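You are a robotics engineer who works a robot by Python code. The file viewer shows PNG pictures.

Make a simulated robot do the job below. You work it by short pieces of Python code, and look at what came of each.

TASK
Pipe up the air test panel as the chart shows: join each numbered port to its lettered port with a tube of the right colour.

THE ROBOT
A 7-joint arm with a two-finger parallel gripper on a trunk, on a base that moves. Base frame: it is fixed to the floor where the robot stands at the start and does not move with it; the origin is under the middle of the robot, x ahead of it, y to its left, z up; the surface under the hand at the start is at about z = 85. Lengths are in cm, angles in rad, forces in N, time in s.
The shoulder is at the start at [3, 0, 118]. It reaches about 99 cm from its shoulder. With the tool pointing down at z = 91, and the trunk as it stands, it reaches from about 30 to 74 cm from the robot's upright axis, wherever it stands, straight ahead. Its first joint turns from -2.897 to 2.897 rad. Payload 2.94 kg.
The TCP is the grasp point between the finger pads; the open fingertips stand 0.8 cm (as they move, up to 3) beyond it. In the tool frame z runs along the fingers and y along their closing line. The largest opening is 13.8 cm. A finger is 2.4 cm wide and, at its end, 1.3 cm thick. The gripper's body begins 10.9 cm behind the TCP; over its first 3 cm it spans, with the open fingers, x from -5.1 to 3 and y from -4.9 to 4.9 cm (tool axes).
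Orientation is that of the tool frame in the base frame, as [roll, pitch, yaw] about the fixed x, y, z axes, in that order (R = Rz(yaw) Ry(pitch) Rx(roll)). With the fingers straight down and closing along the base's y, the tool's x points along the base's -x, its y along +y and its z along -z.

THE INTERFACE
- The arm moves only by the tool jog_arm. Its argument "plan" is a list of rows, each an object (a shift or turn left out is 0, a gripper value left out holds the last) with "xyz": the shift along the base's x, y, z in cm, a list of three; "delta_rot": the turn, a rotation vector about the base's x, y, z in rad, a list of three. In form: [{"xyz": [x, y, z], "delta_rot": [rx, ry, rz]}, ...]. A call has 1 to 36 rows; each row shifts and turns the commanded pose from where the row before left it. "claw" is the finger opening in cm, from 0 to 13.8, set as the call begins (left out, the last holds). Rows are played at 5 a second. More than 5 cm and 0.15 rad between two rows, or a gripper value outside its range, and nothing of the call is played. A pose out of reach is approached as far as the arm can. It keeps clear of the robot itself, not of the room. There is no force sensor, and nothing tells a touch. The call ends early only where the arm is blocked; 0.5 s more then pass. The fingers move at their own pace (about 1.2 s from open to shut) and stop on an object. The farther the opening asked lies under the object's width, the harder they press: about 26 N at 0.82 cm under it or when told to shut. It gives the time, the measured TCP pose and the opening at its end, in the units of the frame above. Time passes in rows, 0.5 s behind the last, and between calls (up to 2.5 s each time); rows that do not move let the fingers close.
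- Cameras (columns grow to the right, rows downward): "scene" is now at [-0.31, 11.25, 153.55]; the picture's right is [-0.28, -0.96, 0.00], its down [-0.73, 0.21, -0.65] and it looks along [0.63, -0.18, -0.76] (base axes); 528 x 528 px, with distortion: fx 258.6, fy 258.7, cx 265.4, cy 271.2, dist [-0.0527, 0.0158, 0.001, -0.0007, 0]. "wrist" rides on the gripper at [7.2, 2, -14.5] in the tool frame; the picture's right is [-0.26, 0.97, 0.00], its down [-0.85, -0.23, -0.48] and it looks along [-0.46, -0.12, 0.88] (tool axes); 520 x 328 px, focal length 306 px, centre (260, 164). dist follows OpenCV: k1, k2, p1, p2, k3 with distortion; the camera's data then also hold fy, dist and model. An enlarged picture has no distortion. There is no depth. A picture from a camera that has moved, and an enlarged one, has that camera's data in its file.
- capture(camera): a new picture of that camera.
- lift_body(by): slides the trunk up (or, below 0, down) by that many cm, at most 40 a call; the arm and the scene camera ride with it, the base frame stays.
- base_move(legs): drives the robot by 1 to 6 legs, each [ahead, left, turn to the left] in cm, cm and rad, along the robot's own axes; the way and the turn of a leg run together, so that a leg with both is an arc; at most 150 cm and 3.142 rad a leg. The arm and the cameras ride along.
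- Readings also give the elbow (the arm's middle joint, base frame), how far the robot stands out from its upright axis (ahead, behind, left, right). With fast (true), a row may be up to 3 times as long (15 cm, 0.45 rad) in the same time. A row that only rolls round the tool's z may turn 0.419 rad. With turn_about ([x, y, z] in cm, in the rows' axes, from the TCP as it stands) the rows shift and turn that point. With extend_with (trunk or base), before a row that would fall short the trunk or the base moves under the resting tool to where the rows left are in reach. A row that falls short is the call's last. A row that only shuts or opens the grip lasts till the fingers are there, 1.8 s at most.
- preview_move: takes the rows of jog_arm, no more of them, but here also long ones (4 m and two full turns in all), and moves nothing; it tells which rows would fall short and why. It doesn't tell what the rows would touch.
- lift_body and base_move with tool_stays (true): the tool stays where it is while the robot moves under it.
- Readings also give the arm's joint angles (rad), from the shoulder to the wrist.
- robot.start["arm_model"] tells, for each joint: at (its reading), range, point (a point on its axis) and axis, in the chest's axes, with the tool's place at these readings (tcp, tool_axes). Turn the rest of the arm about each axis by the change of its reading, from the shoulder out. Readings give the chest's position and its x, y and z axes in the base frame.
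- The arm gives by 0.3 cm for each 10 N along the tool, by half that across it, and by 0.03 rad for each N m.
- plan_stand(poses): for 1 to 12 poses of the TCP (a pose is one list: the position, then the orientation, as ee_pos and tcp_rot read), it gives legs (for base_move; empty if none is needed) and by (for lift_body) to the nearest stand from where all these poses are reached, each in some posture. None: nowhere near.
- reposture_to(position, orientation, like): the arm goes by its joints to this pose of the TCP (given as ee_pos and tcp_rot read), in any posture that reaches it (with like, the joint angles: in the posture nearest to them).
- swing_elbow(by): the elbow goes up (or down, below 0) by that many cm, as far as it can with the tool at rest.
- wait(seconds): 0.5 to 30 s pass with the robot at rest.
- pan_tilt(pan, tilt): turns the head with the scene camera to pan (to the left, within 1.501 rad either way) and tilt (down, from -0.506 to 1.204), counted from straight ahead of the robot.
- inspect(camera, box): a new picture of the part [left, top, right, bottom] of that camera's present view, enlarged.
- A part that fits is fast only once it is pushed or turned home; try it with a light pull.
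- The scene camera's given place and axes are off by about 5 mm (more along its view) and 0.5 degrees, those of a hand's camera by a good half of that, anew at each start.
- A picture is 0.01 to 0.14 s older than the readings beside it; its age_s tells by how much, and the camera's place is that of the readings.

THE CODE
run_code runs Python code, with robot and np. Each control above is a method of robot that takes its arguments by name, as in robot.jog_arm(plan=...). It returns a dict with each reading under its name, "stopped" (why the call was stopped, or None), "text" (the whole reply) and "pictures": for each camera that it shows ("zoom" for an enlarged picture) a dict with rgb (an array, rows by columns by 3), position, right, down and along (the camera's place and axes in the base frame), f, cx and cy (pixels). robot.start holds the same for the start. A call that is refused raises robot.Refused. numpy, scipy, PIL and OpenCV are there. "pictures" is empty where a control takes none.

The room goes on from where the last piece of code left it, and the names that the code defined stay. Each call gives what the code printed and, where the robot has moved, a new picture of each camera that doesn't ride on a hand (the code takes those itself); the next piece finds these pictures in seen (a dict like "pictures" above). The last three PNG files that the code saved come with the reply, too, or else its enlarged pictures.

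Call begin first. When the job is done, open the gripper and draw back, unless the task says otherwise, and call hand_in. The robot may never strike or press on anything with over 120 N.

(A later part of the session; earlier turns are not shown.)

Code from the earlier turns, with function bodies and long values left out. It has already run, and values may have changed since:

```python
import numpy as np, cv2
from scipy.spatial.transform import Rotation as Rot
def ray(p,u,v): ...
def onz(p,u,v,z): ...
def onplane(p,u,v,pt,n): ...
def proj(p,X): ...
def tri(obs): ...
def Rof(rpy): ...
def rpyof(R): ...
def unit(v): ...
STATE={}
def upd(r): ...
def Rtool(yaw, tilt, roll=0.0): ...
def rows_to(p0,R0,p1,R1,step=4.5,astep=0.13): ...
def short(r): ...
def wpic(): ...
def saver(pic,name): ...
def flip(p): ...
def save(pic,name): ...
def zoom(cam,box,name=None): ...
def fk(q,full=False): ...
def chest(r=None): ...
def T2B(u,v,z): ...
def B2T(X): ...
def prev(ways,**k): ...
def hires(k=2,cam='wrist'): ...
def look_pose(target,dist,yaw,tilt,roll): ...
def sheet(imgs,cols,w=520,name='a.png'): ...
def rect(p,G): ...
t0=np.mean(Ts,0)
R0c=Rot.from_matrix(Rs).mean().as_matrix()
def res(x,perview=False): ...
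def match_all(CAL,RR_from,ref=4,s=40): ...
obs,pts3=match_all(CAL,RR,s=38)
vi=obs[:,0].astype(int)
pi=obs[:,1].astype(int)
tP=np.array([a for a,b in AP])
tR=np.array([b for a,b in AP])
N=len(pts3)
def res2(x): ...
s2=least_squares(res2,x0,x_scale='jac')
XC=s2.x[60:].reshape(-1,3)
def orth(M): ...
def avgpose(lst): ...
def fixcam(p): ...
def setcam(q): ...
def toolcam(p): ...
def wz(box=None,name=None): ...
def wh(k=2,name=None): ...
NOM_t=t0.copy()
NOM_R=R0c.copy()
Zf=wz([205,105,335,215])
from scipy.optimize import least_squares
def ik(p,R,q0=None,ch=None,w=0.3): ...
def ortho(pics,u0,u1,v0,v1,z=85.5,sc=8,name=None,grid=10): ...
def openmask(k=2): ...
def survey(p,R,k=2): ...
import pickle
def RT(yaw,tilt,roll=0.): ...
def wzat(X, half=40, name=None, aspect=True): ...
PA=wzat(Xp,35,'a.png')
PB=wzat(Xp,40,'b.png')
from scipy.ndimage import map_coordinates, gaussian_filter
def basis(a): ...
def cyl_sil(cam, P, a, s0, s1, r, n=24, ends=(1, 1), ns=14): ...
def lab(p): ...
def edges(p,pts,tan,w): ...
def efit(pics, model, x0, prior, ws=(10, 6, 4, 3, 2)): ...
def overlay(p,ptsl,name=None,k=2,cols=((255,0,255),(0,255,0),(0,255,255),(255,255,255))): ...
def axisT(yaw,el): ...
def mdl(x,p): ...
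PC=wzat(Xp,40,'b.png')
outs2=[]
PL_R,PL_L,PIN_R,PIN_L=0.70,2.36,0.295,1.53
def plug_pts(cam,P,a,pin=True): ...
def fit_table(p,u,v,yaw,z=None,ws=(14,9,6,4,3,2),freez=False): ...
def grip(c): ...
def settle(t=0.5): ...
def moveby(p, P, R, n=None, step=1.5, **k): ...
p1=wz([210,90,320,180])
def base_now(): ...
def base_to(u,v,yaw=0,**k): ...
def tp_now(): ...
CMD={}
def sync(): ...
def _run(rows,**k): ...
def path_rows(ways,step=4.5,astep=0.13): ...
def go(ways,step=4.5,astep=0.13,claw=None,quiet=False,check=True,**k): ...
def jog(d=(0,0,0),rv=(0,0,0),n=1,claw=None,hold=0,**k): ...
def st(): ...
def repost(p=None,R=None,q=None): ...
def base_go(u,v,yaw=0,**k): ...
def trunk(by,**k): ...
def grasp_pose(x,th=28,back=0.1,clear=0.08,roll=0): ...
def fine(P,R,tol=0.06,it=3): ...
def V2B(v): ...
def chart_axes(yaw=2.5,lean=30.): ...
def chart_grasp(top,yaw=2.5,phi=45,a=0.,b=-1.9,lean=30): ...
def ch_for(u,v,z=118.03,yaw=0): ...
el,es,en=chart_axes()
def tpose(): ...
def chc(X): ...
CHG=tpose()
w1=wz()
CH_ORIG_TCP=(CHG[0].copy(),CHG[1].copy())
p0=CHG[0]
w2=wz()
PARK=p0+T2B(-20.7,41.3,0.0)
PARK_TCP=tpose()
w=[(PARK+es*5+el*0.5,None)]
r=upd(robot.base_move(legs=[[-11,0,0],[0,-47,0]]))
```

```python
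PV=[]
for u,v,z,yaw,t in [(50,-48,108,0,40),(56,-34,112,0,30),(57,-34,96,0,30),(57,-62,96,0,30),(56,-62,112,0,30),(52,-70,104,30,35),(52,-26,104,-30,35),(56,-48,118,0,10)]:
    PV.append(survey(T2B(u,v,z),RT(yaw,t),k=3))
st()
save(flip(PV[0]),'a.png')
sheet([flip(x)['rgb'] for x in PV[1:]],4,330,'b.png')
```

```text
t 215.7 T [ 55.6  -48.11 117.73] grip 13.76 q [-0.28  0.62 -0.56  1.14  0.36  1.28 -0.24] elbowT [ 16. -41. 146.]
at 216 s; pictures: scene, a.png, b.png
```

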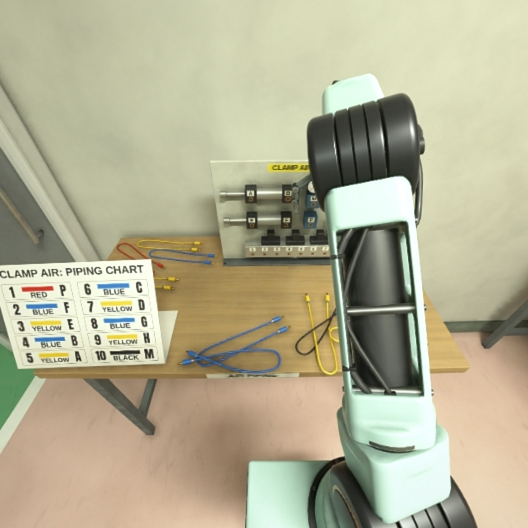

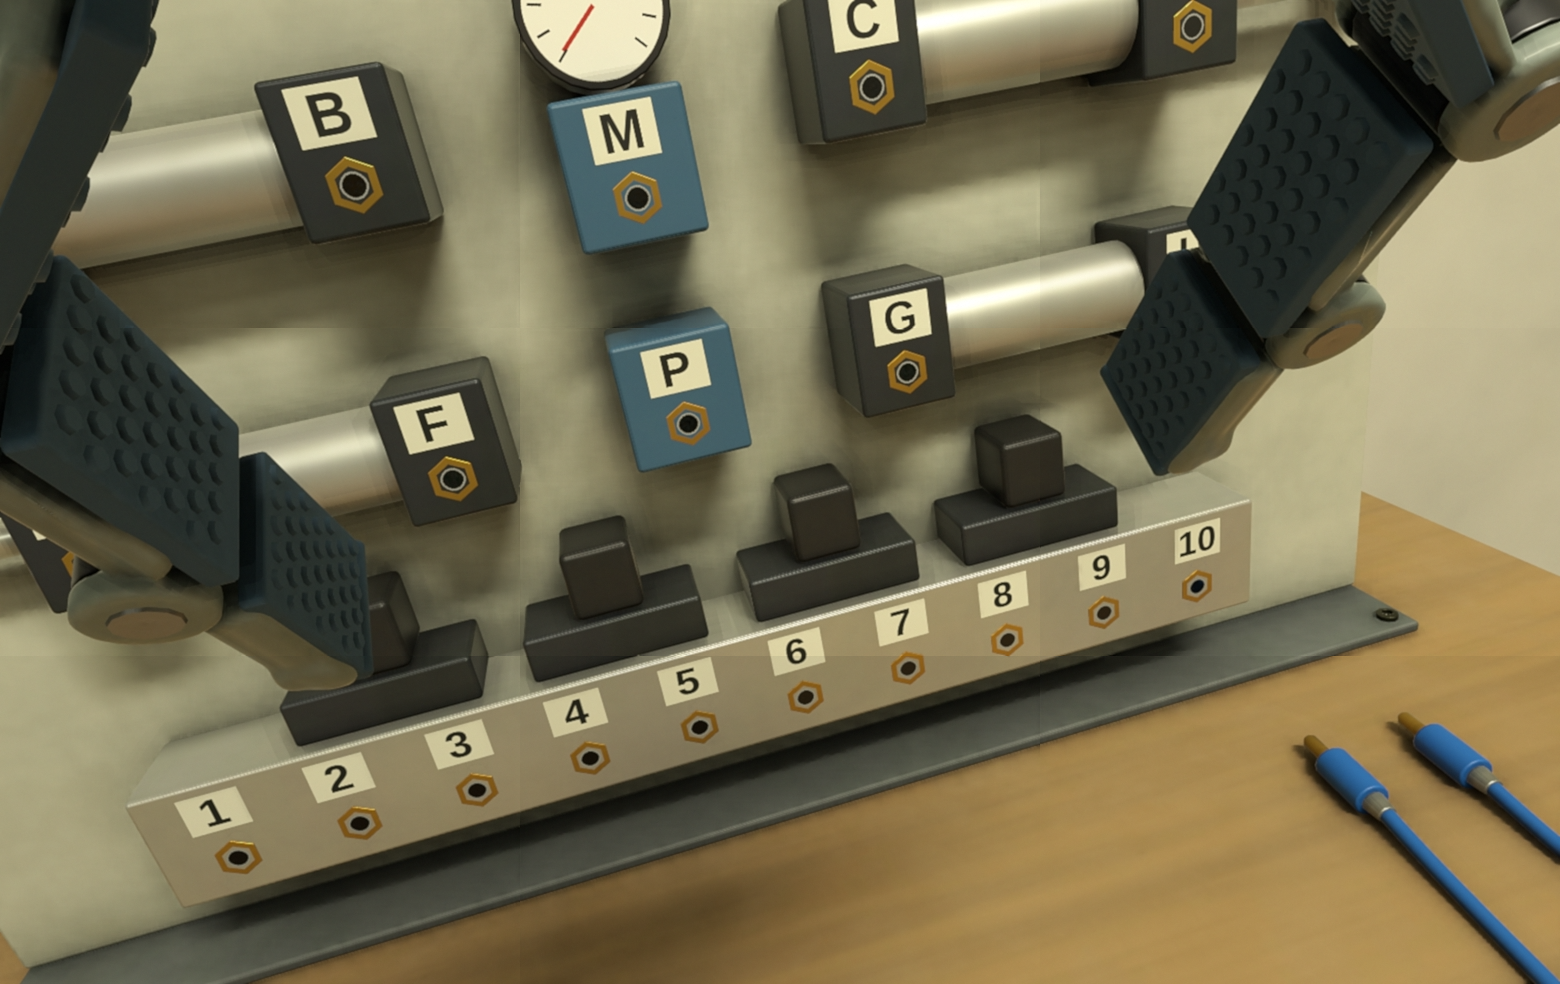

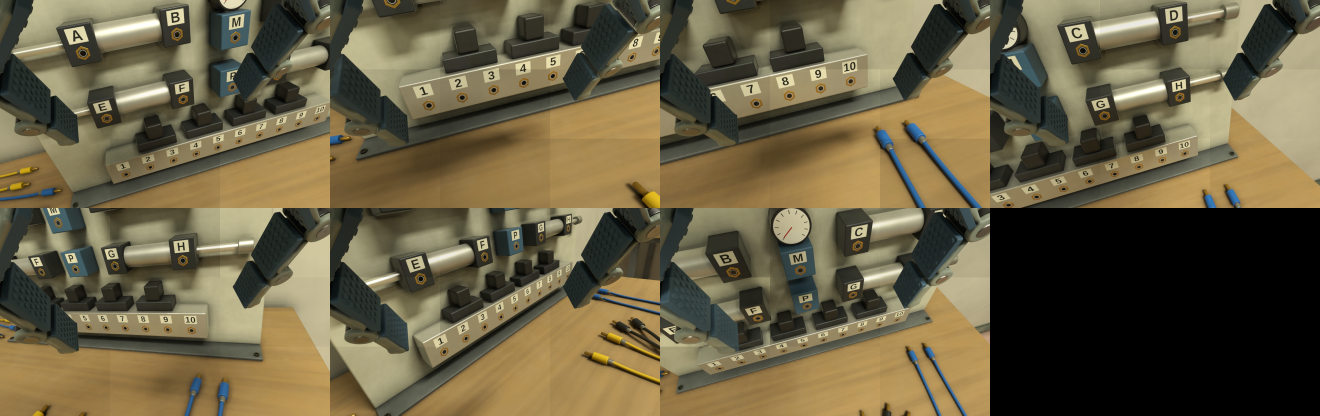

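```python
Fp=flip(PV[0]); nU=T2B(1,0,0)
init={'1':(238,857),'2':(359,823),'3':(477,790),'4':(590,757),'5':(699,727),'6':(805,697),'7':(907,668),'8':(1007,640),'9':(1104,612),'10':(1197,586),
'B':(354,185),'M':(637,198),'C':(871,87),'D':(1192,26),'F':(453,479),'P':(688,424),'G':(907,372)}
PORT={k:onplane(Fp,*uv,nU*68.4,nU) for k,uv in init.items()}
for k,X in PORT.items(): print(k,B2T(X),end='; ')
d=PORT['D']-PORT['C']; PORT['A']=PORT['B']-d; PORT['E']=PORT['F']-d; PORT['H']=PORT['G']+d
src14=r'''
def port_patch(p,X,half=2.0,sc=30,n=None):
    n=T2B(1,0,0) if n is None else n
    a,e1,e2=basis(n); g=(np.arange(int(2*half*sc))+.5)/sc-half
    G=X-g[None,:,None]*e1-g[:,None,None]*e2
    uv=proj(p,G.reshape(-1,3)).reshape(G.shape[0],G.shape[1],2).astype(np.float32)-0.5
    return cv2.remap(p['rgb'],uv[...,0],uv[...,1],cv2.INTER_LINEAR),g,e1,e2
def find_hole(p,X,half=2.0,sc=30,n=None,rh=0.36):
    im,g,e1,e2=port_patch(p,X,half,sc,n); L=im.astype(np.float32).mean(2)
    t=(np.arange(int(1.0*sc)|1)-(int(1.0*sc)//2))/sc; rr=np.hypot(*np.meshgrid(t,t))
    T=cv2.GaussianBlur((rr>rh-0.02).astype(np.float32),(0,0),1.0)
    m=cv2.matchTemplate(L,T,cv2.TM_CCOEFF_NORMED);_,mx,_,(a,b)=cv2.minMaxLoc(m)
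    if not(0<a<m.shape[1]-1 and 0<b<m.shape[0]-1): return None,0
    dx=(m[b,a-1]-m[b,a+1])/(2*(m[b,a-1]-2*m[b,a]+m[b,a+1]));dy=(m[b-1,a]-m[b+1,a])/(2*(m[b-1,a]-2*m[b,a]+m[b+1,a]))
    h=T.shape[0]//2
    return X-((a+h+dx+.5)/sc-half)*e1-((b+h+dy+.5)/sc-half)*e2,mx
'''
open('lib14.py','w').write(src14); exec(src14)
OB={}
for k,X in PORT.items():
    o=[]
    for i,p in enumerate(PV):
        uv=proj(p,X)[0]
        if not(20<uv[0]<1540 and 20<uv[1]<964) or p['mask'][int(uv[1]),int(uv[0])]: continue
        Y,sco=find_hole(p,X)
        if sco>0.8: o.append((i,*proj(p,Y)[0],sco))
    OB[k]=o
    Xn,e=tri([(PV[i],u,v) for i,u,v,_ in o]);PORT[k]=Xn;print(k,B2T(Xn),e,[i for i,*_ in o])
sheet([port_patch(PV[2],PORT['3'],1.5,80)[0],port_patch(PV[1],PORT['B'],1.5,80)[0]],2,240)
```

```text
1 [ 68.4   -26.561  90.623]; 2 [ 68.4   -31.291  90.663]; 3 [ 68.4   -36.047  90.696]; 4 [ 68.4   -40.761  90.795]; 5 [ 68.4   -45.422  90.805]; 6 [ 68.4   -50.1    90.855]; 7 [ 68.4   -54.734  90.912]; 8 [ 68.4   -59.404  90.947]; 9 [ 68.4   -64.065  91.025]; 10 [ 68.4   -68.655  91.058]; B [ 68.4   -39.093 114.12 ]; M [ 68.4   -47.746 112.088]; C [ 68.4   -56.334 114.139]; D [ 68.4   -68.384 114.158]; F [ 68.4   -39.095 103.907]; P [ 68.4   -47.761 103.936]; G [ 68.4   -56.365 103.995]; 1 [ 67.799 -27.018  91.11 ] [0.106, 0.016, 0.095, 0.022, 0.042] [0, 1, 2, 6, 7]
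2 [ 67.853 -31.652  91.123] [0.108, 0.011, 0.106, 0.029, 0.048] [0, 1, 2, 6, 7]
3 [ 67.908 -36.276  91.134] [0.105, 0.01, 0.113, 0.035, 0.054] [0, 1, 2, 6, 7]
4 [ 67.907 -40.874  91.19 ] [0.098, 0.009, 0.115, 0.064, 0.062, 0.079] [0, 1, 2, 4, 6, 7]
5 [ 67.972 -45.49   91.184] [0.091, 0.012, 0.13, 0.072, 0.034, 0.062, 0.092] [0, 1, 2, 4, 5, 6, 7]
6 [ 68.071 -50.084  91.148] [0.076, 0.05, 0.069, 0.025, 0.011, 0.088] [0, 1, 4, 5, 6, 7]
7 [ 68.124 -54.688  91.155] [0.073, 0.071, 0.087, 0.056, 0.035, 0.011, 0.103] [0, 1, 3, 4, 5, 6, 7]
8 [ 68.192 -59.309  91.155] [0.063, 0.065, 0.068, 0.063, 0.031, 0.006, 0.101] [0, 1, 3, 4, 5, 6, 7]
9 [ 68.209 -63.928  91.201] [0.075, 0.037, 0.129, 0.076, 0.071, 0.049, 0.049, 0.114] [0, 1, 2, 3, 4, 5, 6, 7]
10 [ 68.325 -68.554  91.155] [0.072, 0.06, 0.054, 0.074, 0.03, 0.098] [0, 1, 3, 4, 5, 7]
Traceback (most recent call last):
  File "code48", line 35, in <module>
    Xn,e=tri([(PV[i],u,v) for i,u,v,_ in o]);PORT[k]=Xn;print(k,B2T(Xn),e,[i for i,*_ in o])
         ~~~^^^^^^^^^^^^^^^^^^^^^^^^^^^^^^^^
numpy.linalg.LinAlgError: Singular matrix
at 216 s; pictures: none, as the robot has not moved
```

```python
sheet([port_patch(PV[2],PORT['3'],1.5,80)[0],port_patch(PV[0],PORT['B'],1.5,80)[0],port_patch(PV[0],PORT['M'],1.5,80)[0],port_patch(PV[7],PORT['G'],1.5,80)[0]],4,240)
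```

```text
at 216 s; pictures: a.png
```

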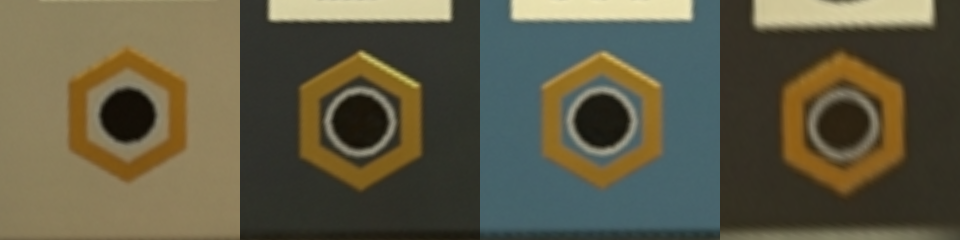

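```python
src14+=r'''
def port_tpl(kind,sc=30):
    n=int(1.8*sc)|1; S=4; t=((np.arange(n*S)+.5)/S-n/2)/sc; x,y=np.meshgrid(t,t); rr=np.hypot(x,y)
    hx=np.max([abs(x*np.cos(a)+y*np.sin(a)) for a in np.radians([0,60,120])],0)
    bg={'m':(150,133,95),'k':(48,48,42),'b':(70,102,112)}[kind]
    T=np.zeros(x.shape+(3,),np.float32);T[:]=bg
    T[(hx<0.75)&(hx>0.52)]=(150,105,30); T[rr<0.44]=(150,140,115); T[rr<0.35]=(22,18,12)
    return cv2.GaussianBlur(cv2.resize(T,(n,n),interpolation=cv2.INTER_AREA),(0,0),0.8)
def pkind(k): return 'm' if k.isdigit() else ('b' if k in 'MP' else 'k')
def find_hole(p,X,k,half=1.7,sc=30,n=None):
    im,g,e1,e2=port_patch(p,X,half,sc,n); T=port_tpl(pkind(k),sc)
    m=cv2.matchTemplate(im.astype(np.float32),T,cv2.TM_CCOEFF_NORMED);_,mx,_,(a,b)=cv2.minMaxLoc(m)
    if not(0<a<m.shape[1]-1 and 0<b<m.shape[0]-1): return None,0
    dx=(m[b,a-1]-m[b,a+1])/(2*(m[b,a-1]-2*m[b,a]+m[b,a+1]));dy=(m[b-1,a]-m[b+1,a])/(2*(m[b-1,a]-2*m[b,a]+m[b+1,a]))
    h=T.shape[0]//2
    return X-((a+h+dx+.5)/sc-half)*e1-((b+h+dy+.5)/sc-half)*e2,mx
'''
open('lib14.py','w').write(src14); exec(src14)
OB={}
for k,X in PORT.items():
    o=[]
    for i,p in enumerate(PV):
        uv=proj(p,X)[0]
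        if not(30<uv[0]<1530 and 30<uv[1]<954) or p['mask'][int(uv[1]),int(uv[0])]: continue
        Y,sco=find_hole(p,X,k,half=2.2)
        if sco>0.72: o.append((i,*proj(p,Y)[0],sco))
    OB[k]=o
    if len(o)>1:
        Xn,e=tri([(PV[i],u,v) for i,u,v,_ in o]);PORT[k]=Xn;print(k,B2T(Xn),e,[(i,round(s,2)) for i,_,_,s in o])
    else: print(k,o)
```

```text
1 [ 67.802 -27.017  91.107] [0.107, 0.014, 0.094, 0.022, 0.042] [(0, 0.95), (1, 0.97), (2, 0.95), (6, 0.97), (7, 0.93)]
2 [ 67.858 -31.65   91.12 ] [0.109, 0.01, 0.106, 0.028, 0.047] [(0, 0.96), (1, 0.96), (2, 0.97), (6, 0.97), (7, 0.94)]
3 [ 67.912 -36.276  91.131] [0.107, 0.008, 0.113, 0.034, 0.055] [(0, 0.96), (1, 0.96), (2, 0.97), (6, 0.96), (7, 0.94)]
4 [ 67.911 -40.873  91.187] [0.099, 0.01, 0.116, 0.064, 0.062, 0.08] [(0, 0.96), (1, 0.96), (2, 0.97), (4, 0.97), (6, 0.95), (7, 0.93)]
5 [ 67.977 -45.488  91.18 ] [0.091, 0.014, 0.13, 0.073, 0.037, 0.06, 0.094] [(0, 0.96), (1, 0.95), (2, 0.96), (4, 0.97), (5, 0.94), (6, 0.94), (7, 0.94)]
6 [ 68.077 -50.083  91.144] [0.075, 0.053, 0.07, 0.027, 0.011, 0.09] [(0, 0.97), (1, 0.95), (4, 0.97), (5, 0.95), (6, 0.93), (7, 0.94)]
7 [ 68.129 -54.687  91.151] [0.073, 0.071, 0.086, 0.057, 0.036, 0.008, 0.104] [(0, 0.96), (1, 0.95), (3, 0.96), (4, 0.97), (5, 0.95), (6, 0.92), (7, 0.94)]
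8 [ 68.197 -59.308  91.151] [0.062, 0.066, 0.068, 0.063, 0.032, 0.011, 0.101] [(0, 0.96), (1, 0.95), (3, 0.96), (4, 0.96), (5, 0.96), (6, 0.92), (7, 0.94)]
9 [ 68.259 -63.932  91.153] [0.073, 0.062, 0.063, 0.07, 0.028, 0.019, 0.104] [(0, 0.95), (1, 0.93), (3, 0.97), (4, 0.97), (5, 0.97), (6, 0.89), (7, 0.94)]
10 [ 68.33  -68.553  91.152] [0.073, 0.057, 0.054, 0.072, 0.029, 0.098] [(0, 0.95), (1, 0.92), (3, 0.97), (4, 0.96), (5, 0.96), (7, 0.92)]
B [ 67.982 -39.241 114.14 ] [0.061, 0.042, 0.027] [(0, 0.92), (1, 0.91), (7, 0.93)]
M [ 68.071 -47.78  112.138] [0.045, 0.038, 0.032, 0.05] [(0, 0.94), (1, 0.93), (5, 0.92), (7, 0.93)]
C [ 68.181 -56.276 114.161] [0.043, 0.06, 0.062] [(0, 0.94), (4, 0.94), (7, 0.92)]
D [(4, np.float64(684.0533010525833), np.float64(830.6627573389138), 0.9314762353897095)]
F [ 67.955 -39.241 104.094] [0.066, 0.04, 0.027, 0.02, 0.053] [(0, 0.91), (1, 0.95), (5, 0.89), (6, 0.9), (7, 0.94)]
P [ 68.073 -47.788 104.094] [0.058, 0.041, 0.034, 0.016, 0.056] [(0, 0.94), (1, 0.78), (5, 0.91), (6, 0.88), (7, 0.92)]
G [ 68.186 -56.291 104.103] [0.052, 0.066, 0.016, 0.021, 0.07] [(0, 0.94), (4, 0.95), (5, 0.9), (6, 0.84), (7, 0.93)]
A [(1, np.float64(1167.2517959904), np.float64(732.1201758558686), 0.9002880454063416)]
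E [ 67.826 -27.196 104.086] [0.014, 0.014] [(1, 0.92), (6, 0.93)]
H [ 68.351 -68.318 104.1  ] [0.039, 0.032, 0.025] [(4, 0.93), (5, 0.92), (6, 0.82)]
at 216 s; pictures: none, as the robot has not moved
```

```python
LAY={str(i):(4.6*(5.5-i),0.) for i in range(1,11)}
LAY.update(A=(20.5,23),B=(8.5,23),C=(-8.5,23),D=(-20.5,23),E=(20.5,13),F=(8.5,13),G=(-8.5,13),H=(-20.5,13),P=(0,13),M=(0,21))
keys=list(LAY); ob2=np.array([(i,keys.index(k),u,v) for k in keys for i,u,v,s in OB[k]]); v2=ob2[:,0].astype(int);k2=ob2[:,1].astype(int)
L2=np.array([LAY[k] for k in keys])
tP2=np.array([p['tp'] for p in PV]);tR2=np.array([p['tR'] for p in PV])
def panel_pts(y,L=L2):
    a=np.radians(y[3]); s=1+y[4]
    return np.stack([T2B(y[0]-np.sin(a)*l*s,y[1]+np.cos(a)*l*s,y[2]+z*s) for l,z in L])
# chart data: keep a subset of points
sel=np.isin(pi,np.arange(0,N,4))&(abs(res2(s2.x)[:2*len(obs)].reshape(-1,2)).max(1)<1.5); obc=obs[sel];vc=vi[sel];pc_=pi[sel]//4;XC0=XC[::4]
def res3(x,detail=False):
    t=t0+x[:3];Rc=R0c@Rot.from_rotvec(x[3:6]).as_matrix();fs=1+x[6]
    y=x[7:12];d2=x[12:60].reshape(8,6);d=x[60:114].reshape(9,6);X=x[114:].reshape(-1,3)
    P=tP+d[:,:3];R=Rot.from_rotvec(d[:,3:]).as_matrix()@tR
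    Xc=(np.einsum('nji,nj->ni',R[vc],X[pc_]-P[vc])-t)@Rc
    e=(Xc[:,:2]/Xc[:,2:]*611.5*fs+[520,328]-obc[:,2:]).ravel()/0.1
    P=tP2+d2[:,:3];R=Rot.from_rotvec(d2[:,3:]).as_matrix()@tR2
    Xc=(np.einsum('nji,nj->ni',R[v2],panel_pts(y)[k2]-P[v2])-t)@Rc
    e2=(Xc[:,:2]/Xc[:,2:]*917.25*fs+[780,492]-ob2[:,2:]).ravel()/0.25
    if detail: return e*0.1,e2*0.25
    dd=np.vstack([d,d2])
    return np.concatenate([e,e2,(dd[:,:3]/0.035).ravel(),(dd[:,3:]/0.0008).ravel(),x[:3]/0.3,x[3:6]/0.005,[x[6]/FS,y[4]/SS]])
for FS,SS in ((1e-5,0.01),(0.01,0.01),(1e-5,1e-5)):
    x0=np.concatenate([s2.x[:6],[0],[68.07,-47.78,91.14,0.73,0],np.zeros(48+54),XC0.ravel()])
    s3=least_squares(res3,x0,x_scale='jac');e,e2=res3(s3.x,True)
    print('HE',s3.x[:3],np.degrees(s3.x[3:6]),'f',s3.x[6],'panel',s3.x[7:12],'rms',e.std(),e2.std(),'cost',s3.cost)
    print(np.sqrt(np.diag(np.linalg.inv(s3.jac.T@s3.jac)))[:12]*1000)
print(s3.x[12:114].reshape(-1,6)*[1,1,1,1000,1000,1000])
for k in keys: print(k,np.round(e2.reshape(-1,2)[k2==keys.index(k)].mean(0),2),end=' ')
```

```text
HE [-0.135 -0.162  0.842] [ 0.2   -0.189  0.137] f 1.3651767055877284e-06 panel [ 68.19  -47.8    91.03    0.757  -0.002] rms 0.05179631937520134 0.4134783890800448 cost 386.8766691888834
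[34.902 21.314 60.343  0.269  0.423  0.431  0.01  41.098 20.454 36.982 34.622  0.936]
HE [-0.104 -0.151  0.8  ] [ 0.189 -0.193  0.142] f 0.002589150685726462 panel [ 68.195 -47.802  91.024   0.755  -0.003] rms 0.052879467928517936 0.39236352785048295 cost 369.2351842019085
[35.319 21.413 60.793  0.272  0.423  0.431  0.437 41.093 20.458 36.988 34.639  0.941]
HE [-0.088 -0.15   0.755] [ 0.201 -0.19   0.137] f 1.3155459013183236e-06 panel [ 68.163 -47.792  91.033   0.757  -0.   ] rms 0.051796849939783174 0.41380696776347864 cost 389.1844537242678
[27.19  20.64  44.642  0.269  0.423  0.431  0.01  39.08  20.078 36.942 34.606  0.01 ]
[[ 0.056 -0.004  0.026  0.18   1.056 -0.006]
 [ 0.023 -0.042  0.007  0.991  2.268  0.928]
 [ 0.028  0.078 -0.099  0.107  0.496  0.639]
 [ 0.056 -0.001 -0.035 -0.047  0.07  -0.222]
 [-0.004 -0.013  0.014 -1.359  1.614 -0.791]
 [-0.089 -0.035  0.058 -0.584 -0.165 -2.132]
 [-0.082 -0.01   0.03   0.277 -0.18   2.097]
 [ 0.012  0.027 -0.001 -0.062  1.882 -0.34 ]
 [ 0.017  0.011 -0.01  -1.017  0.745 -1.013]
 [ 0.011  0.015 -0.015 -0.649  0.966 -2.206]
 [ 0.016 -0.008  0.006  0.562 -0.466  0.48 ]
 [-0.03  -0.013  0.013  0.153 -0.556 -0.392]
 [ 0.003 -0.028 -0.024  0.367 -0.165  0.61 ]
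 [-0.016  0.027 -0.04   0.603  0.462  1.056]
 [ 0.022  0.008 -0.013  0.425  0.503  0.785]
 [-0.01  -0.027  0.023  0.012 -1.459  0.31 ]
 [-0.011  0.016  0.059 -1.089 -0.14   0.328]]
1 [-0.76  0.02] 2 [-0.4  -0.15] 3 [-0.23 -0.22] 4 [-0.21 -0.17] 5 [-0.17 -0.26] 6 [-0.11 -0.36] 7 [ 0.06 -0.32] 8 [ 0.22 -0.36] 9 [ 0.42 -0.37] 10 [ 0.56 -0.36] A [ 0.57 -0.38] B [0.44 0.27] C [-0.2   0.37] D [-0.44  0.03] E [-0.4   0.41] F [0.1  0.45] G [0.07 0.49] H [0.12 0.48] P [0.15 0.62] M [0.02 0.42]
at 216 s; pictures: none, as the robot has not moved
```

```python
isl=np.array([not k.isdigit() for k in keys])
def panel_pts2(y):
    a=np.radians(y[3])
    return np.stack([T2B(y[0]+il*y[4]-np.sin(a)*l*(1+(1-il)*y[6]),y[1]+np.cos(a)*l*(1+(1-il)*y[6]),y[2]+z+il*y[5]) for (l,z),il in zip(L2,isl)])
def res4(x,detail=False):
    t=t0+x[:3];Rc=R0c@Rot.from_rotvec(x[3:6]).as_matrix()
    y=x[6:13];d2=x[13:61].reshape(8,6);d=x[61:115].reshape(9,6);X=x[115:].reshape(-1,3)
    P=tP+d[:,:3];R=Rot.from_rotvec(d[:,3:]).as_matrix()@tR
    Xc=(np.einsum('nji,nj->ni',R[vc],X[pc_]-P[vc])-t)@Rc
    e=(Xc[:,:2]/Xc[:,2:]*611.5+[520,328]-obc[:,2:]).ravel()/0.1
    P=tP2+d2[:,:3];R=Rot.from_rotvec(d2[:,3:]).as_matrix()@tR2
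    Xc=(np.einsum('nji,nj->ni',R[v2],panel_pts2(y)[k2]-P[v2])-t)@Rc
    e2=(Xc[:,:2]/Xc[:,2:]*917.25+[780,492]-ob2[:,2:]).ravel()/0.2
    if detail: return e*0.1,e2*0.2
    dd=np.vstack([d,d2])
    return np.concatenate([e,e2,(dd[:,:3]/0.04).ravel(),(dd[:,3:]/0.001).ravel(),x[:3]/0.3,x[3:6]/0.005])
x0=np.concatenate([s3.x[:6],[68.15,-47.78,91.05,0.75,0,0,0],np.zeros(48+54),XC0.ravel()])
s4=least_squares(res4,x0,x_scale='jac');e,e2=res4(s4.x,True)
print('HE',s4.x[:3],np.degrees(s4.x[3:6]),'panel',s4.x[6:13],'rms',e.std(),e2.std(),'cost',s4.cost)
HE_t=t0+s4.x[:3];HE_R=R0c@Rot.from_rotvec(s4.x[3:6]).as_matrix()
PORT=dict(zip(keys,panel_pts2(s4.x[6:13])));PAN_YAW=s4.x[9];NP=axisT(PAN_YAW,0)
for k in keys: print(k,B2T(PORT[k]),end=' ')
for p_ in (PA,PB,PC,p1): setcam(p_)
print()
for x0 in outs2:
    x,inf=efit([PA,PB,PC],mdl,[*x0[:4],0,2.36,0.7,1.5,0.295],lambda x:[x[4]/0.1]);print(x,inf)
print(fit_table(p1,40.5,16.1,52,z=85.55,freez=True)[:2])
tc=toolcam(Zf);print(proj(tc,[(1.2,-0.79,2.95),(1.2,0.79,2.95),(-1.2,-0.79,2.95)])*2)
save(PA,'a.png')
```

```text
HE [-0.044 -0.148  0.788] [ 0.109 -0.167  0.136] panel [ 68.131 -47.787  91.109   0.778   0.008  -0.094  -0.   ] rms 0.05093037816708399 0.09313725589900104 cost 108.07868021287625
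1 [ 67.85  -27.09   91.109] 2 [ 67.913 -31.689  91.109] 3 [ 67.975 -36.289  91.109] 4 [ 68.038 -40.888  91.109] 5 [ 68.1   -45.488  91.109] 6 [ 68.162 -50.087  91.109] 7 [ 68.225 -54.687  91.109] 8 [ 68.287 -59.286  91.109] 9 [ 68.35  -63.886  91.109] 10 [ 68.412 -68.485  91.109] A [ 67.861 -27.289 114.015] B [ 68.024 -39.288 114.015] C [ 68.255 -56.287 114.015] D [ 68.418 -68.285 114.015] E [ 67.861 -27.289 104.015] F [ 68.024 -39.288 104.015] G [ 68.255 -56.287 104.015] H [ 68.418 -68.285 104.015] P [ 68.14  -47.787 104.015] M [ 68.14  -47.787 112.015] 
[40.471 15.951 85.648 51.824 -0.048  2.364  0.686  1.476  0.296] {'n': 183, 'inl': 0.73, 'med': 0.63}
[43.948 13.25  85.612 51.342  0.029  2.265  0.71   1.449  0.287] {'n': 187, 'inl': 0.62, 'med': 0.58}
(array([40.586, 16.161, 85.56 , 51.834,  0.282]), {'n': 61, 'inl': 0.97, 'med': 0.13})
[[373.967 127.148]
 [531.327  86.276]
 [440.748 337.409]]
at 216 s; pictures: a.png
```

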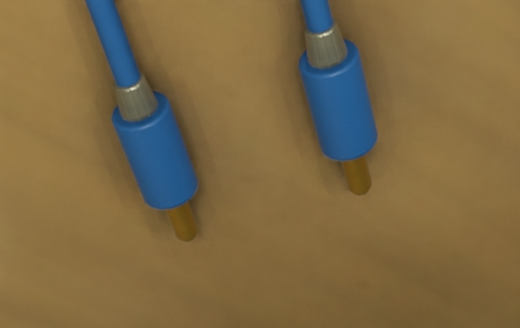

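```python
ZAX=85.58;TIPZ=2.93
pickle.dump(dict(HE_t=HE_t,HE_R=HE_R,PORT=PORT,NOM_t=NOM_t,NOM_R=NOM_R,PAN_YAW=PAN_YAW,CH_ORIG_TCP=CH_ORIG_TCP,PARK_TCP=PARK_TCP),open('cal.pkl','wb'))
src15=r'''
def topmap(vs=(-35,-62),u=44,z=112,t=-15,box=(20,72,-92,-5),sc=12,name='a.png',k=3):
    ms=[survey(T2B(u,v,z),RT(0,t),k=k) for v in vs]
    ortho(ms,*box,z=85.5,sc=sc,name=name,grid=5); return ms
'''
open('lib15.py','w').write(src15); exec(src15)
go([(T2B(46,-55,114),RT(0,0))])
ms=topmap(vs=(-64,),u=40,z=112,t=-15,box=(20,72,-92,-35),sc=16)
```

```text
t 216.7 T [ 45.72 -54.81 113.72] grip 13.76 q [-0.24  0.51 -0.6   1.44  0.3   1.28 -0.39] elbowT [ 13. -43. 148.]
at 218 s; pictures: scene, a.png
```

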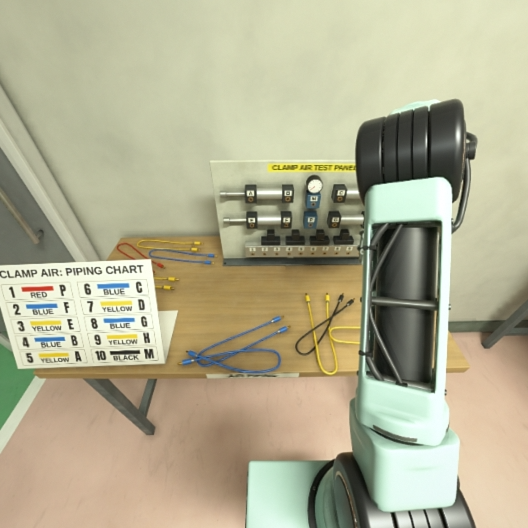

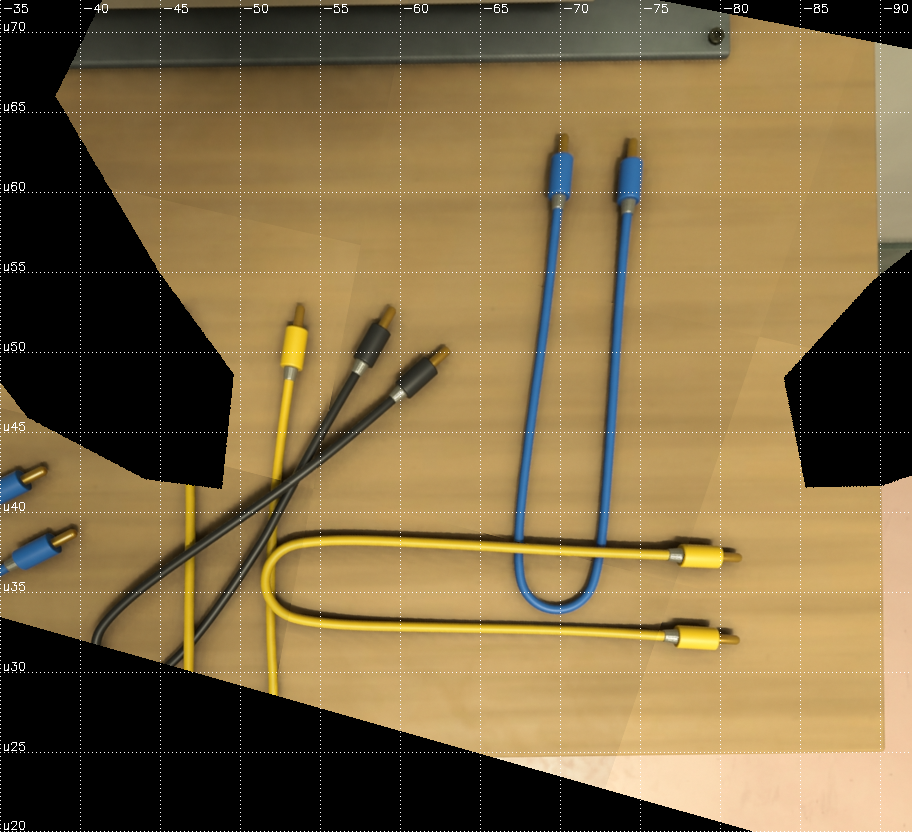

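```python
src16=r'''
HBOX=[210,90,320,180]
def plug_fit_hover(x,half=48,ws=(16,10,6,4,3,2),z=None):
    p=wzat(T2B(*x[:3])-axisT(x[3],0)*0.8,half)
    xn,inf,pts=fit_table(p,x[0],x[1],x[3],z=z,ws=ws); return p,xn,inf,pts
def plug_search(p,x,col,z=None,du=1.5,dyaw=15):
    # coarse search on a rectified top view with a colour mask
    z=ZAX if z is None else z
    L=lab(p); l,a,b=L[...,0]/0.7,L[...,1],L[...,2]
    m={'blue':(b<-12)&(l>18),'yellow':(b>45)&(a<b*0.16)&(l>45),'red':(a>30),'black':(l<30)&(abs(b)<12)}[col].astype(np.float32)
    I=cv2.integral(m); best=(-1e9,)
    g=np.array([(s,t) for s in np.linspace(-2.1,-0.25,7) for t in (-0.5,-0.25,0,0.25,0.5)])
    for yaw in np.arange(x[3]-dyaw,x[3]+dyaw+0.1,3):
        ax=axisT(yaw,0); P0=T2B(x[0],x[1],z); A=cyl_sil(p['position'],P0,ax,-PL_L,0,PL_R,n=16,ns=6)
        inn=A[0]-A[2]*0.13; out=A[0]+A[2]*0.18
        for d0 in np.arange(-du,du+0.01,0.12):
            D=np.array([T2B(d0,d1,0) for d1 in np.arange(-du,du+0.01,0.12)])
            def smp(P):
                uv=proj(p,(P[None]+D[:,None]).reshape(-1,3)); return map_coordinates(m,[uv[:,1]-.5,uv[:,0]-.5],order=0,cval=0).reshape(len(D),-1).mean(1)
            sc=smp(inn)-0.8*smp(out); j=np.argmax(sc)
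            if sc[j]>best[0]: best=(sc[j],*B2T(P0+D[j]),yaw)
    return np.array([*best[1:],0.]),best[0]
def hover(x,col,th=28,h=2.5,claw=3.4,via=None,du=1.2,dyaw=12,z=None):
    x=np.array([x[0],x[1],ZAX if z is None else z,x[2],0.]); P,R=grasp_pose(x,th)
    go((via or [])+[(P+[0,0,h+4],R)],claw=claw,quiet=True); go([(P+[0,0,h],R)],step=2,quiet=True); settle()
    p=wzat(T2B(*x[:3])-axisT(x[3],0)*0.8,56)
    xs,sc=plug_search(p,x,col,z=z,du=du,dyaw=dyaw)
    xn,inf,pts=fit_table(p,xs[0],xs[1],xs[3],z=z,ws=(6,4,3,2))
    print('hover',xn[:4],'search',round(sc,2),inf); return p,xn,overlay(p,[pts],k=1)
def take(p,x,th=28,back=0.1,clear=0.07,z=None):
    P,R=grasp_pose(x,th,back,clear)
    moveby(p,P+[0,0,0.7],R); settle()
    p=wz(HBOX); x1,inf,pts=fit_table(p,x[0],x[1],x[3],z=z,ws=(8,5,3,2)); print(' low',x1[:4],inf)
    P,R=grasp_pose(x1,th,back,clear); moveby(p,P,R,n=2); settle()
    p=wz(HBOX); x2,inf,pts=fit_table(p,x1[0],x1[1],x1[3],z=z,ws=(6,4,3,2),freez=True); print(' down',x2,inf,'err',p['tp']-P)
    o=overlay(p,[pts],k=1)
    Pt=p['tR'].T@(T2B(*x2[:3])-p['tp']); at=p['tR'].T@axisT(x2[3],0)
    grip(0); settle(0.5)
    HAND['x']=np.array([Pt[0],HY,Pt[2],np.degrees(np.arctan2(-at[2],-at[0])),0.]); HAND['x0']=HAND['x'].copy()
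    print(' tool',Pt,at,'grip',STATE['grip']); return o
HAND={};HY=0.0
def hand_axis(x):
    t=np.radians(x[3]);s=np.radians(x[4]); return np.array([-np.cos(t)*np.cos(s),np.sin(s),-np.sin(t)*np.cos(s)])
def hand_pts(x,tc):
    P=np.array(x[:3]);a=hand_axis(x);pts,tan=plug_pts(tc['position'],P,a)
    # hidden by the near finger: rays that cross the pad plane inside the finger
    c=tc['position'];w=np.ones(len(pts)); yb=HY+0.62
    k=(yb-c[1])/(pts[:,1]-c[1]); Q=c+(pts-c)*k[:,None]
    w[(pts[:,1]>yb-0.02)]=0
    w[(k>0)&(k<1)&(Q[:,0]<1.35)&(Q[:,0]>-1.35)]=0
    return pts,tan,w
def inhand(sig=(0.15,0.08,0.15,3.,1.5),ws=(8,5,3,2),ref=None):
    p=wz(HBOX); tc=toolcam(p); x0=HAND['x'] if ref is None else ref; W=hand_pts(x0,tc)[2]
    m=lambda x,q: (*plug_pts(tc['position'],np.array(x[:3]),hand_axis(x)),W)
    x,inf=efit([tc],m,x0,lambda x:(x-x0)/np.array(sig),ws)
    pts=m(x,tc)[0][W>0]
    return p,x,inf,overlay(tc,[pts],k=1)
'''
open('lib16.py','w').write(src16); exec(src16)
ph,xh,o=hover((62.3,-70.1,-4),'blue'); st(); save(dict(rgb=o),'a.png')
```

```text
hover [ 62.022 -70.161  85.58   -5.457] search 0.66 {'n': 62, 'inl': 0.95, 'med': 0.2}
t 221.8 T [ 59.95 -70.01  90.63] grip 3.35 q [ 0.26  0.96 -0.23  1.39  0.81  0.45 -0.96] elbowT [ 23. -54. 136.]
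at 222 s; pictures: scene, a.png
```

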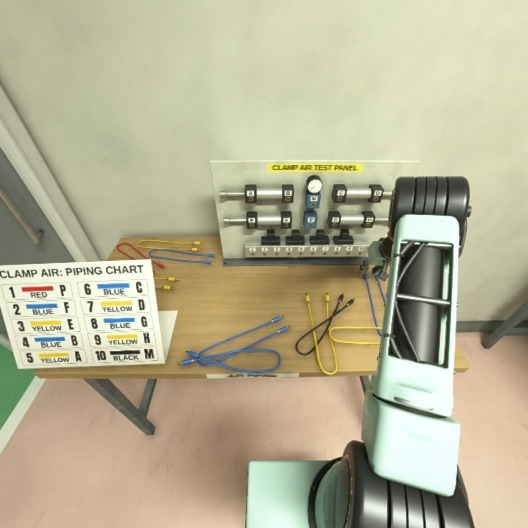

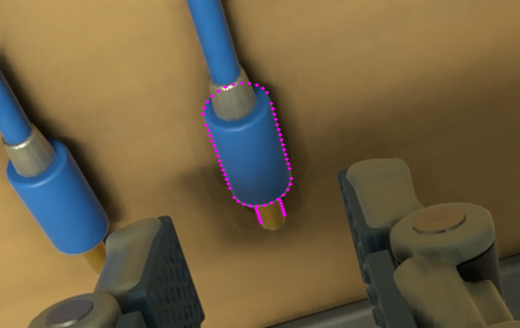

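```python
o1=take(ph,xh)
p,x,inf,o2=inhand(); print(HAND['x0'],x,inf)
jog((0,0,2),n=2); settle()
p,x,inf,o3=inhand(); print(x,inf)
sheet([o1,o2,o3],3,440)
```

```text
low [ 62.059 -70.154  85.58   -5.298] {'n': 61, 'inl': 0.97, 'med': 0.19}
 down [ 61.969 -70.178  85.614  -5.454  -0.878] {'n': 59, 'inl': 0.98, 'med': 0.11} err [-0.108  0.082  0.076]
 tool [-1.048 -0.123  3.454] [-0.884  0.002  0.468] grip 1.39
[ -1.048   0.      3.454 -27.893   0.   ] [ -1.06   -0.028   3.483 -29.267  -0.092] {'n': 34, 'inl': 0.94, 'med': 0.15}
[ -1.058  -0.032   3.478 -29.305  -0.359] {'n': 34, 'inl': 0.88, 'med': 0.32}
at 227 s; pictures: scene, a.png
```

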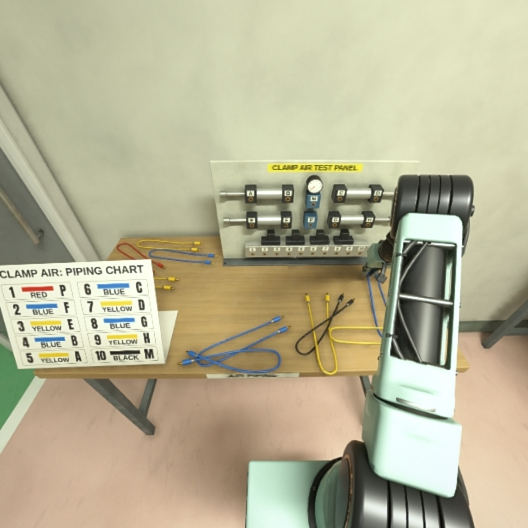

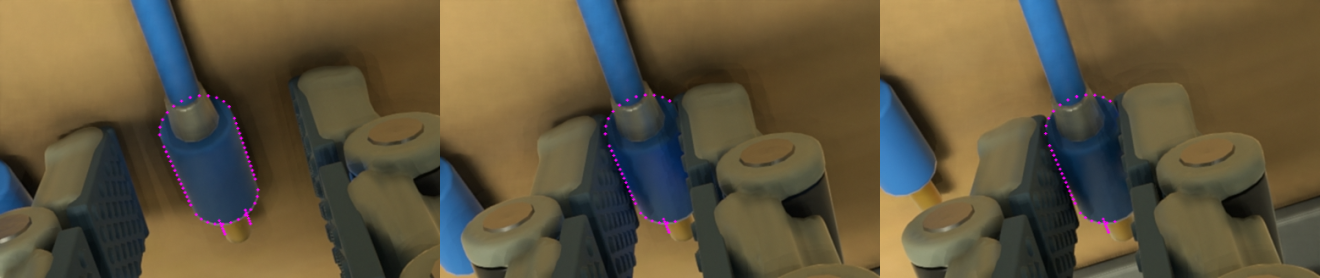

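```python
src17=r'''
PIN_E=1.39
def plug_pts(cam,P,a,pin=True):
    A=cyl_sil(cam,P,a,-PL_L+0.03,-0.03,PL_R)
    if not pin: return A[0],A[1]
    Bp=cyl_sil(cam,P,a,0.7,PIN_E,PIN_R,ends=(0,1),ns=5,n=16)
    return np.vstack([A[0],Bp[0]]),np.vstack([A[1],Bp[1]])
def port_pose(k,d,X=None,roll=0.):
    x=HAND['x']; X=PORT[k] if X is None else X
    R=RT(PAN_YAW,-x[3]); a=R@hand_axis(x)
    R=Rot.from_rotvec(np.cross(a,NP)).as_matrix()@R
    R=Rot.from_rotvec(NP*np.radians(roll)).as_matrix()@R
    return X-NP*d-R@np.array(x[:3]),R
def circ(X,r,n=24):
    a,e1,e2=basis(NP);t=np.linspace(0,2*np.pi,n,endpoint=False)[:,None]; return X+r*(np.cos(t)*e1+np.sin(t)*e2)
def plug_now(p):
    x=HAND['x']; return p['tp']+p['tR']@np.array(x[:3]),p['tR']@hand_axis(x)
def rel(p,X):
    F,a=plug_now(p); n,e1,e2=basis(NP); d=F+a*1.45-X; f=F-X
    return np.array([f@n,d@e1,d@e2,np.degrees(a@e1),np.degrees(a@e2)])
'''
open('lib17.py','w').write(src17); exec(src17)
p,x,inf,o3=inhand(); print(x,inf); HAND['x']=x
P,R=port_pose('8',4.5)
go([(CMD['p']+[0,0,2.5],None),(P,R)],step=2); settle()
p,x,inf,o4=inhand(); print(x,inf)
pw=wz([160,90,370,260]); print(rel(pw,PORT['8']))
o5=overlay(pw,[np.vstack([circ(PORT[k],0.35) for k in ('7','8','9')])],k=2)
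save(dict(rgb=o5),'a.png'); sheet([o3,o4],2,520,'b.png')
```

```text
[ -1.063  -0.031   3.483 -29.186  -0.347] {'n': 35, 'inl': 0.86, 'med': 0.34}
t 229.7 T [ 61.35 -59.31  93.56] grip 1.39 q [ 0.1   0.85 -0.22  1.5   0.78  0.39 -0.89] elbowT [ 22. -49. 139.]
[ -1.088  -0.039   3.536 -28.974  -0.191] {'n': 34, 'inl': 0.88, 'med': 0.4}
[-4.273  0.077 -0.064 -0.1    0.119]
at 230 s; pictures: scene, a.png, b.png
```

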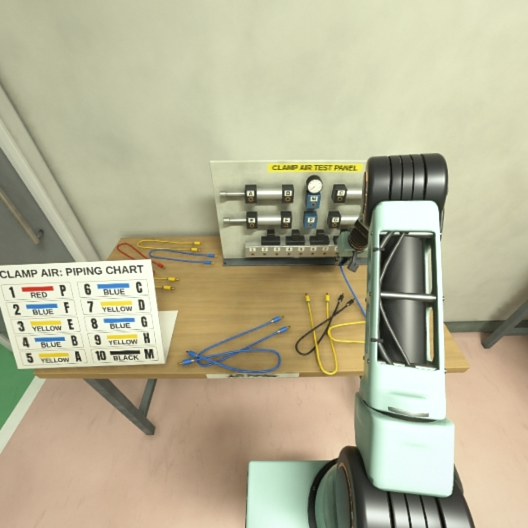

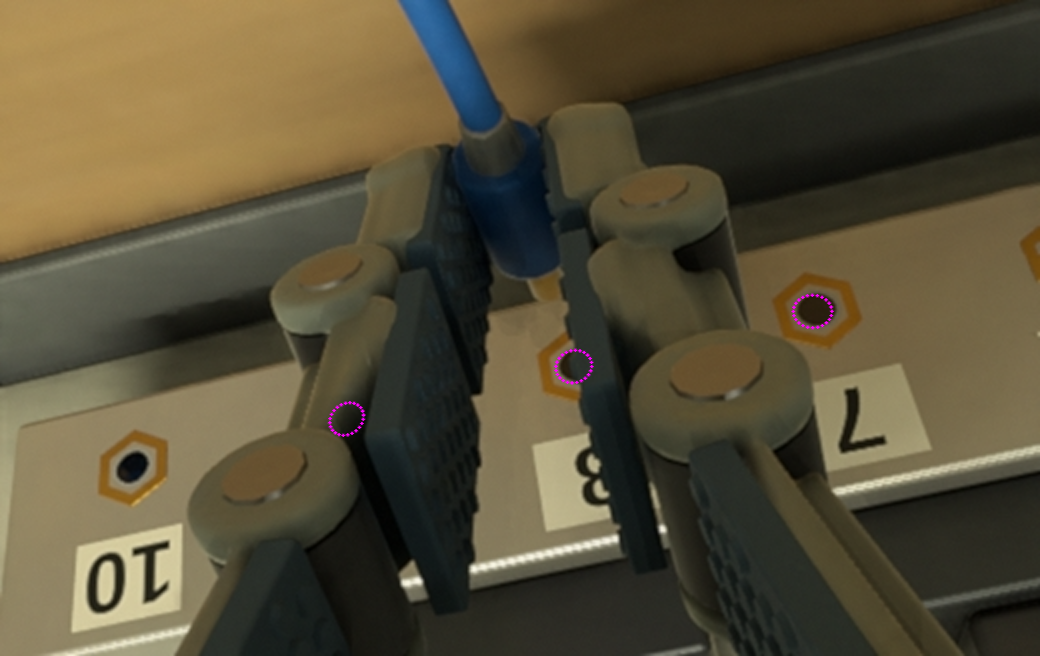

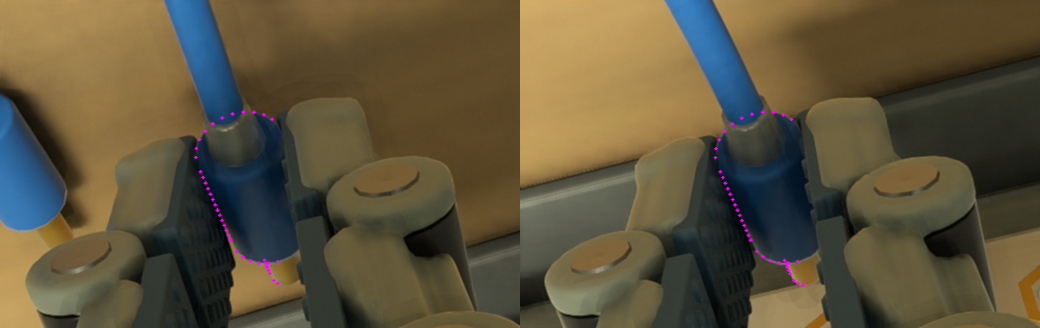

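```python
src18=r'''
PLUGGED={}
def locate(k,verbose=True):
    p=wh(2); H,W=p['rgb'].shape[:2]; O=[]
    for j,X in PORT.items():
        if j in PLUGGED: continue
        uv=proj(p,X)[0]
        if not(25<uv[0]<W-25 and 25<uv[1]<H-25) or (X-p['position'])@p['along']<5: continue
        Y,sc=find_hole(p,X,j,half=1.3)
        if sc>0.85: O.append((j,proj(p,Y)[0]))
    c=p['tp']
    def T(x,X): return c+x[:3]+Rot.from_rotvec(x[3:]).apply(X-c)
    if O:
        Xs=np.array([PORT[j] for j,_ in O]);U=np.array([u for _,u in O])
        s=least_squares(lambda x:np.concatenate([((proj(p,T(x,Xs))-U)/0.2).ravel(),x[:3]/0.07,x[3:]/0.0015]),np.zeros(6),loss='soft_l1',x_scale='jac'); X=T(s.x,PORT[k]); e=np.abs(s.fun[:-6]).max()*0.2
    else: X=PORT[k]; e=0
    if verbose: print(' locate',k,[j for j,_ in O],B2T(X-PORT[k]),'res',round(e,2),'rel',rel(p,X))
    return p,X
def align(k,d,it=3,tol=0.035):
    for i in range(it):
        settle(0.5); p,X=locate(k); r=rel(p,X)
        if abs(r[0]+d)<0.2 and max(abs(r[1]),abs(r[2]))<tol and max(abs(r[3:]))<0.6: break
        P,R=port_pose(k,d,X); moveby(p,P,R,step=0.8)
    return p,X
def show_port(k,X=None):
    pw=wz([200,90,340,210]); X=PORT[k] if X is None else X
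    return overlay(pw,[circ(X,0.35,12)],k=1)
'''
open('lib18.py','w').write(src18); exec(src18)
HAND['x']=np.array([-1.065,-0.035,3.49,-28.7,-0.1])
pl,X=align('8',2.0,it=4)
save(dict(rgb=show_port('8',X)),'a.png')
```

```text
locate 8 ['5', '6', '7', '10'] [-0.058  0.079  0.006] res 0.06 rel [-4.215 -0.004 -0.07   0.144  0.604]
 locate 8 ['5', '6', '7', '10'] [-0.004 -0.029  0.077] res 0.02 rel [-2.203  0.082 -0.007  0.101  0.084]
 locate 8 ['5', '6', '7', '10'] [-0.037  0.045 -0.009] res 0.06 rel [-2.014  0.06  -0.04   0.081 -0.431]
 locate 8 ['5', '6', '7', '10'] [ 0.006 -0.027  0.02 ] res 0.02 rel [-2.002 -0.038 -0.01   0.115  0.102]
at 235 s; pictures: scene, a.png
```

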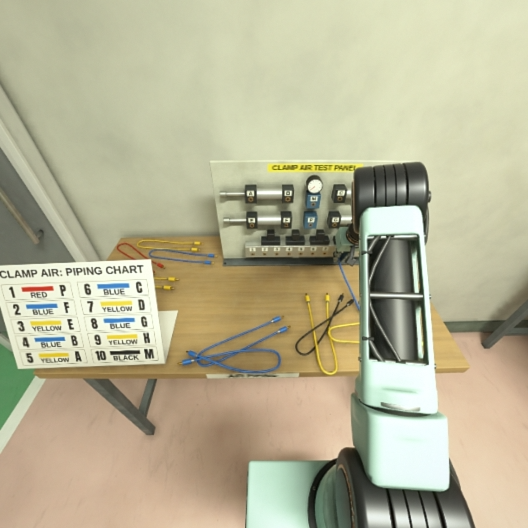

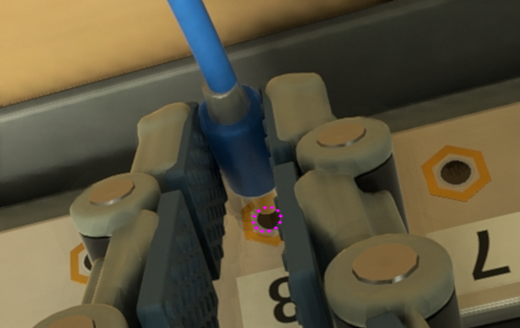

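```python
dcmd=-2.0; ims=[]
for s in (0.4,0.3,0.3,0.3,0.3,0.2):
    jog(NP*s); dcmd+=s; settle(0.5)
    p,X=locate('8',False); r=rel(p,X); _,x,inf,o=inhand(); ims.append(o)
    print(round(dcmd,2),r,'slip',x-HAND['x'],STATE['grip'])
    if dcmd-r[0]>0.3: break
sheet(ims[1::2]+ims[-1:],4,330)
```

```text
-1.6 [-1.53   0.008 -0.045 -0.357  0.101] slip [-0.059 -0.     0.084  0.112  0.195] 1.39
-1.3 [-1.328  0.014  0.045 -0.345  0.083] slip [-0.023  0.001  0.024 -0.694 -0.004] 1.39
-1.0 [-1.096 -0.028 -0.067 -0.429 -0.152] slip [ 0.009 -0.001  0.005 -1.686 -0.171] 1.39
-0.7 [-0.887 -0.031 -0.055 -0.375 -0.165] slip [-0.018  0.01  -0.015 -0.498  0.063] 1.39
-0.4 [-0.541 -0.032 -0.059 -0.317 -0.18 ] slip [-0.08  -0.     0.066  1.554  0.217] 1.39
-0.2 [-0.527 -0.031 -0.06  -0.353 -0.186] slip [-0.075  0.001  0.061  1.404  0.215] 1.39
at 241 s; pictures: scene, a.png
```

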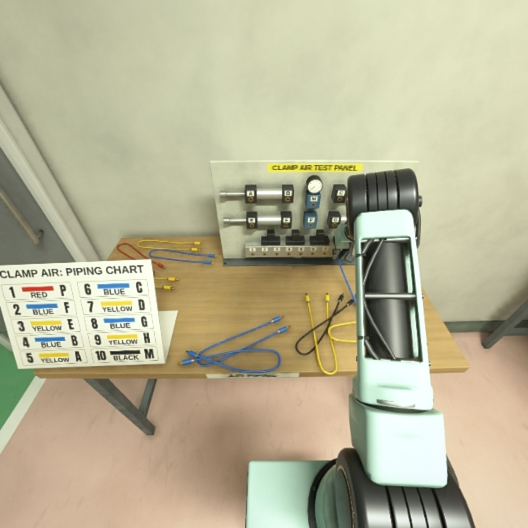

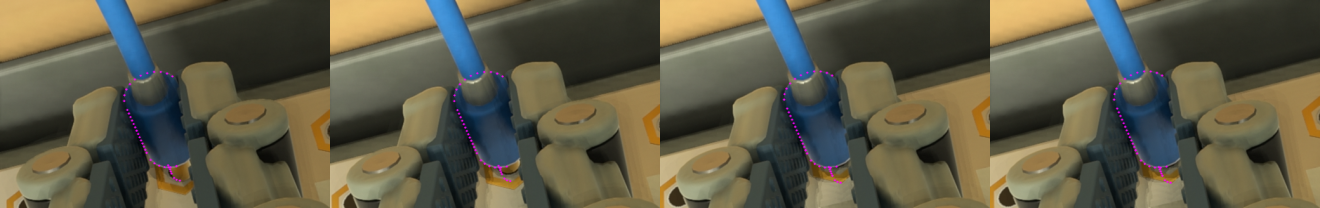

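```python
for s in (0.15,0.15,0.15,0.15):
    jog(NP*s); dcmd+=s; settle(0.5)
    p,X=locate('8',False); r=rel(p,X); _,x,inf,o=inhand(); ims.append(o)
    print(round(dcmd,2),r,'slip',x-HAND['x'],STATE['grip'])
    if r[0]>-0.12: break
sheet(ims[-2:],2,520)
```

```text
-0.05 [-0.445 -0.033 -0.058 -0.282 -0.306] slip [-0.053 -0.013  0.091  0.284 -0.191] 1.39
0.1 [-0.365 -0.032 -0.064 -0.33  -0.537] slip [ 0.001 -0.001  0.003 -1.249 -0.45 ] 1.39
0.25 [-0.309 -0.033 -0.062 -0.408 -0.702] slip [ 0.007  0.002 -0.009 -3.081 -1.011] 1.39
0.4 [ 0.037 -0.034 -0.063 -0.274 -0.389] slip [-0.011  0.006 -0.004  0.152 -0.059] 1.39
at 245 s; pictures: scene, a.png
```

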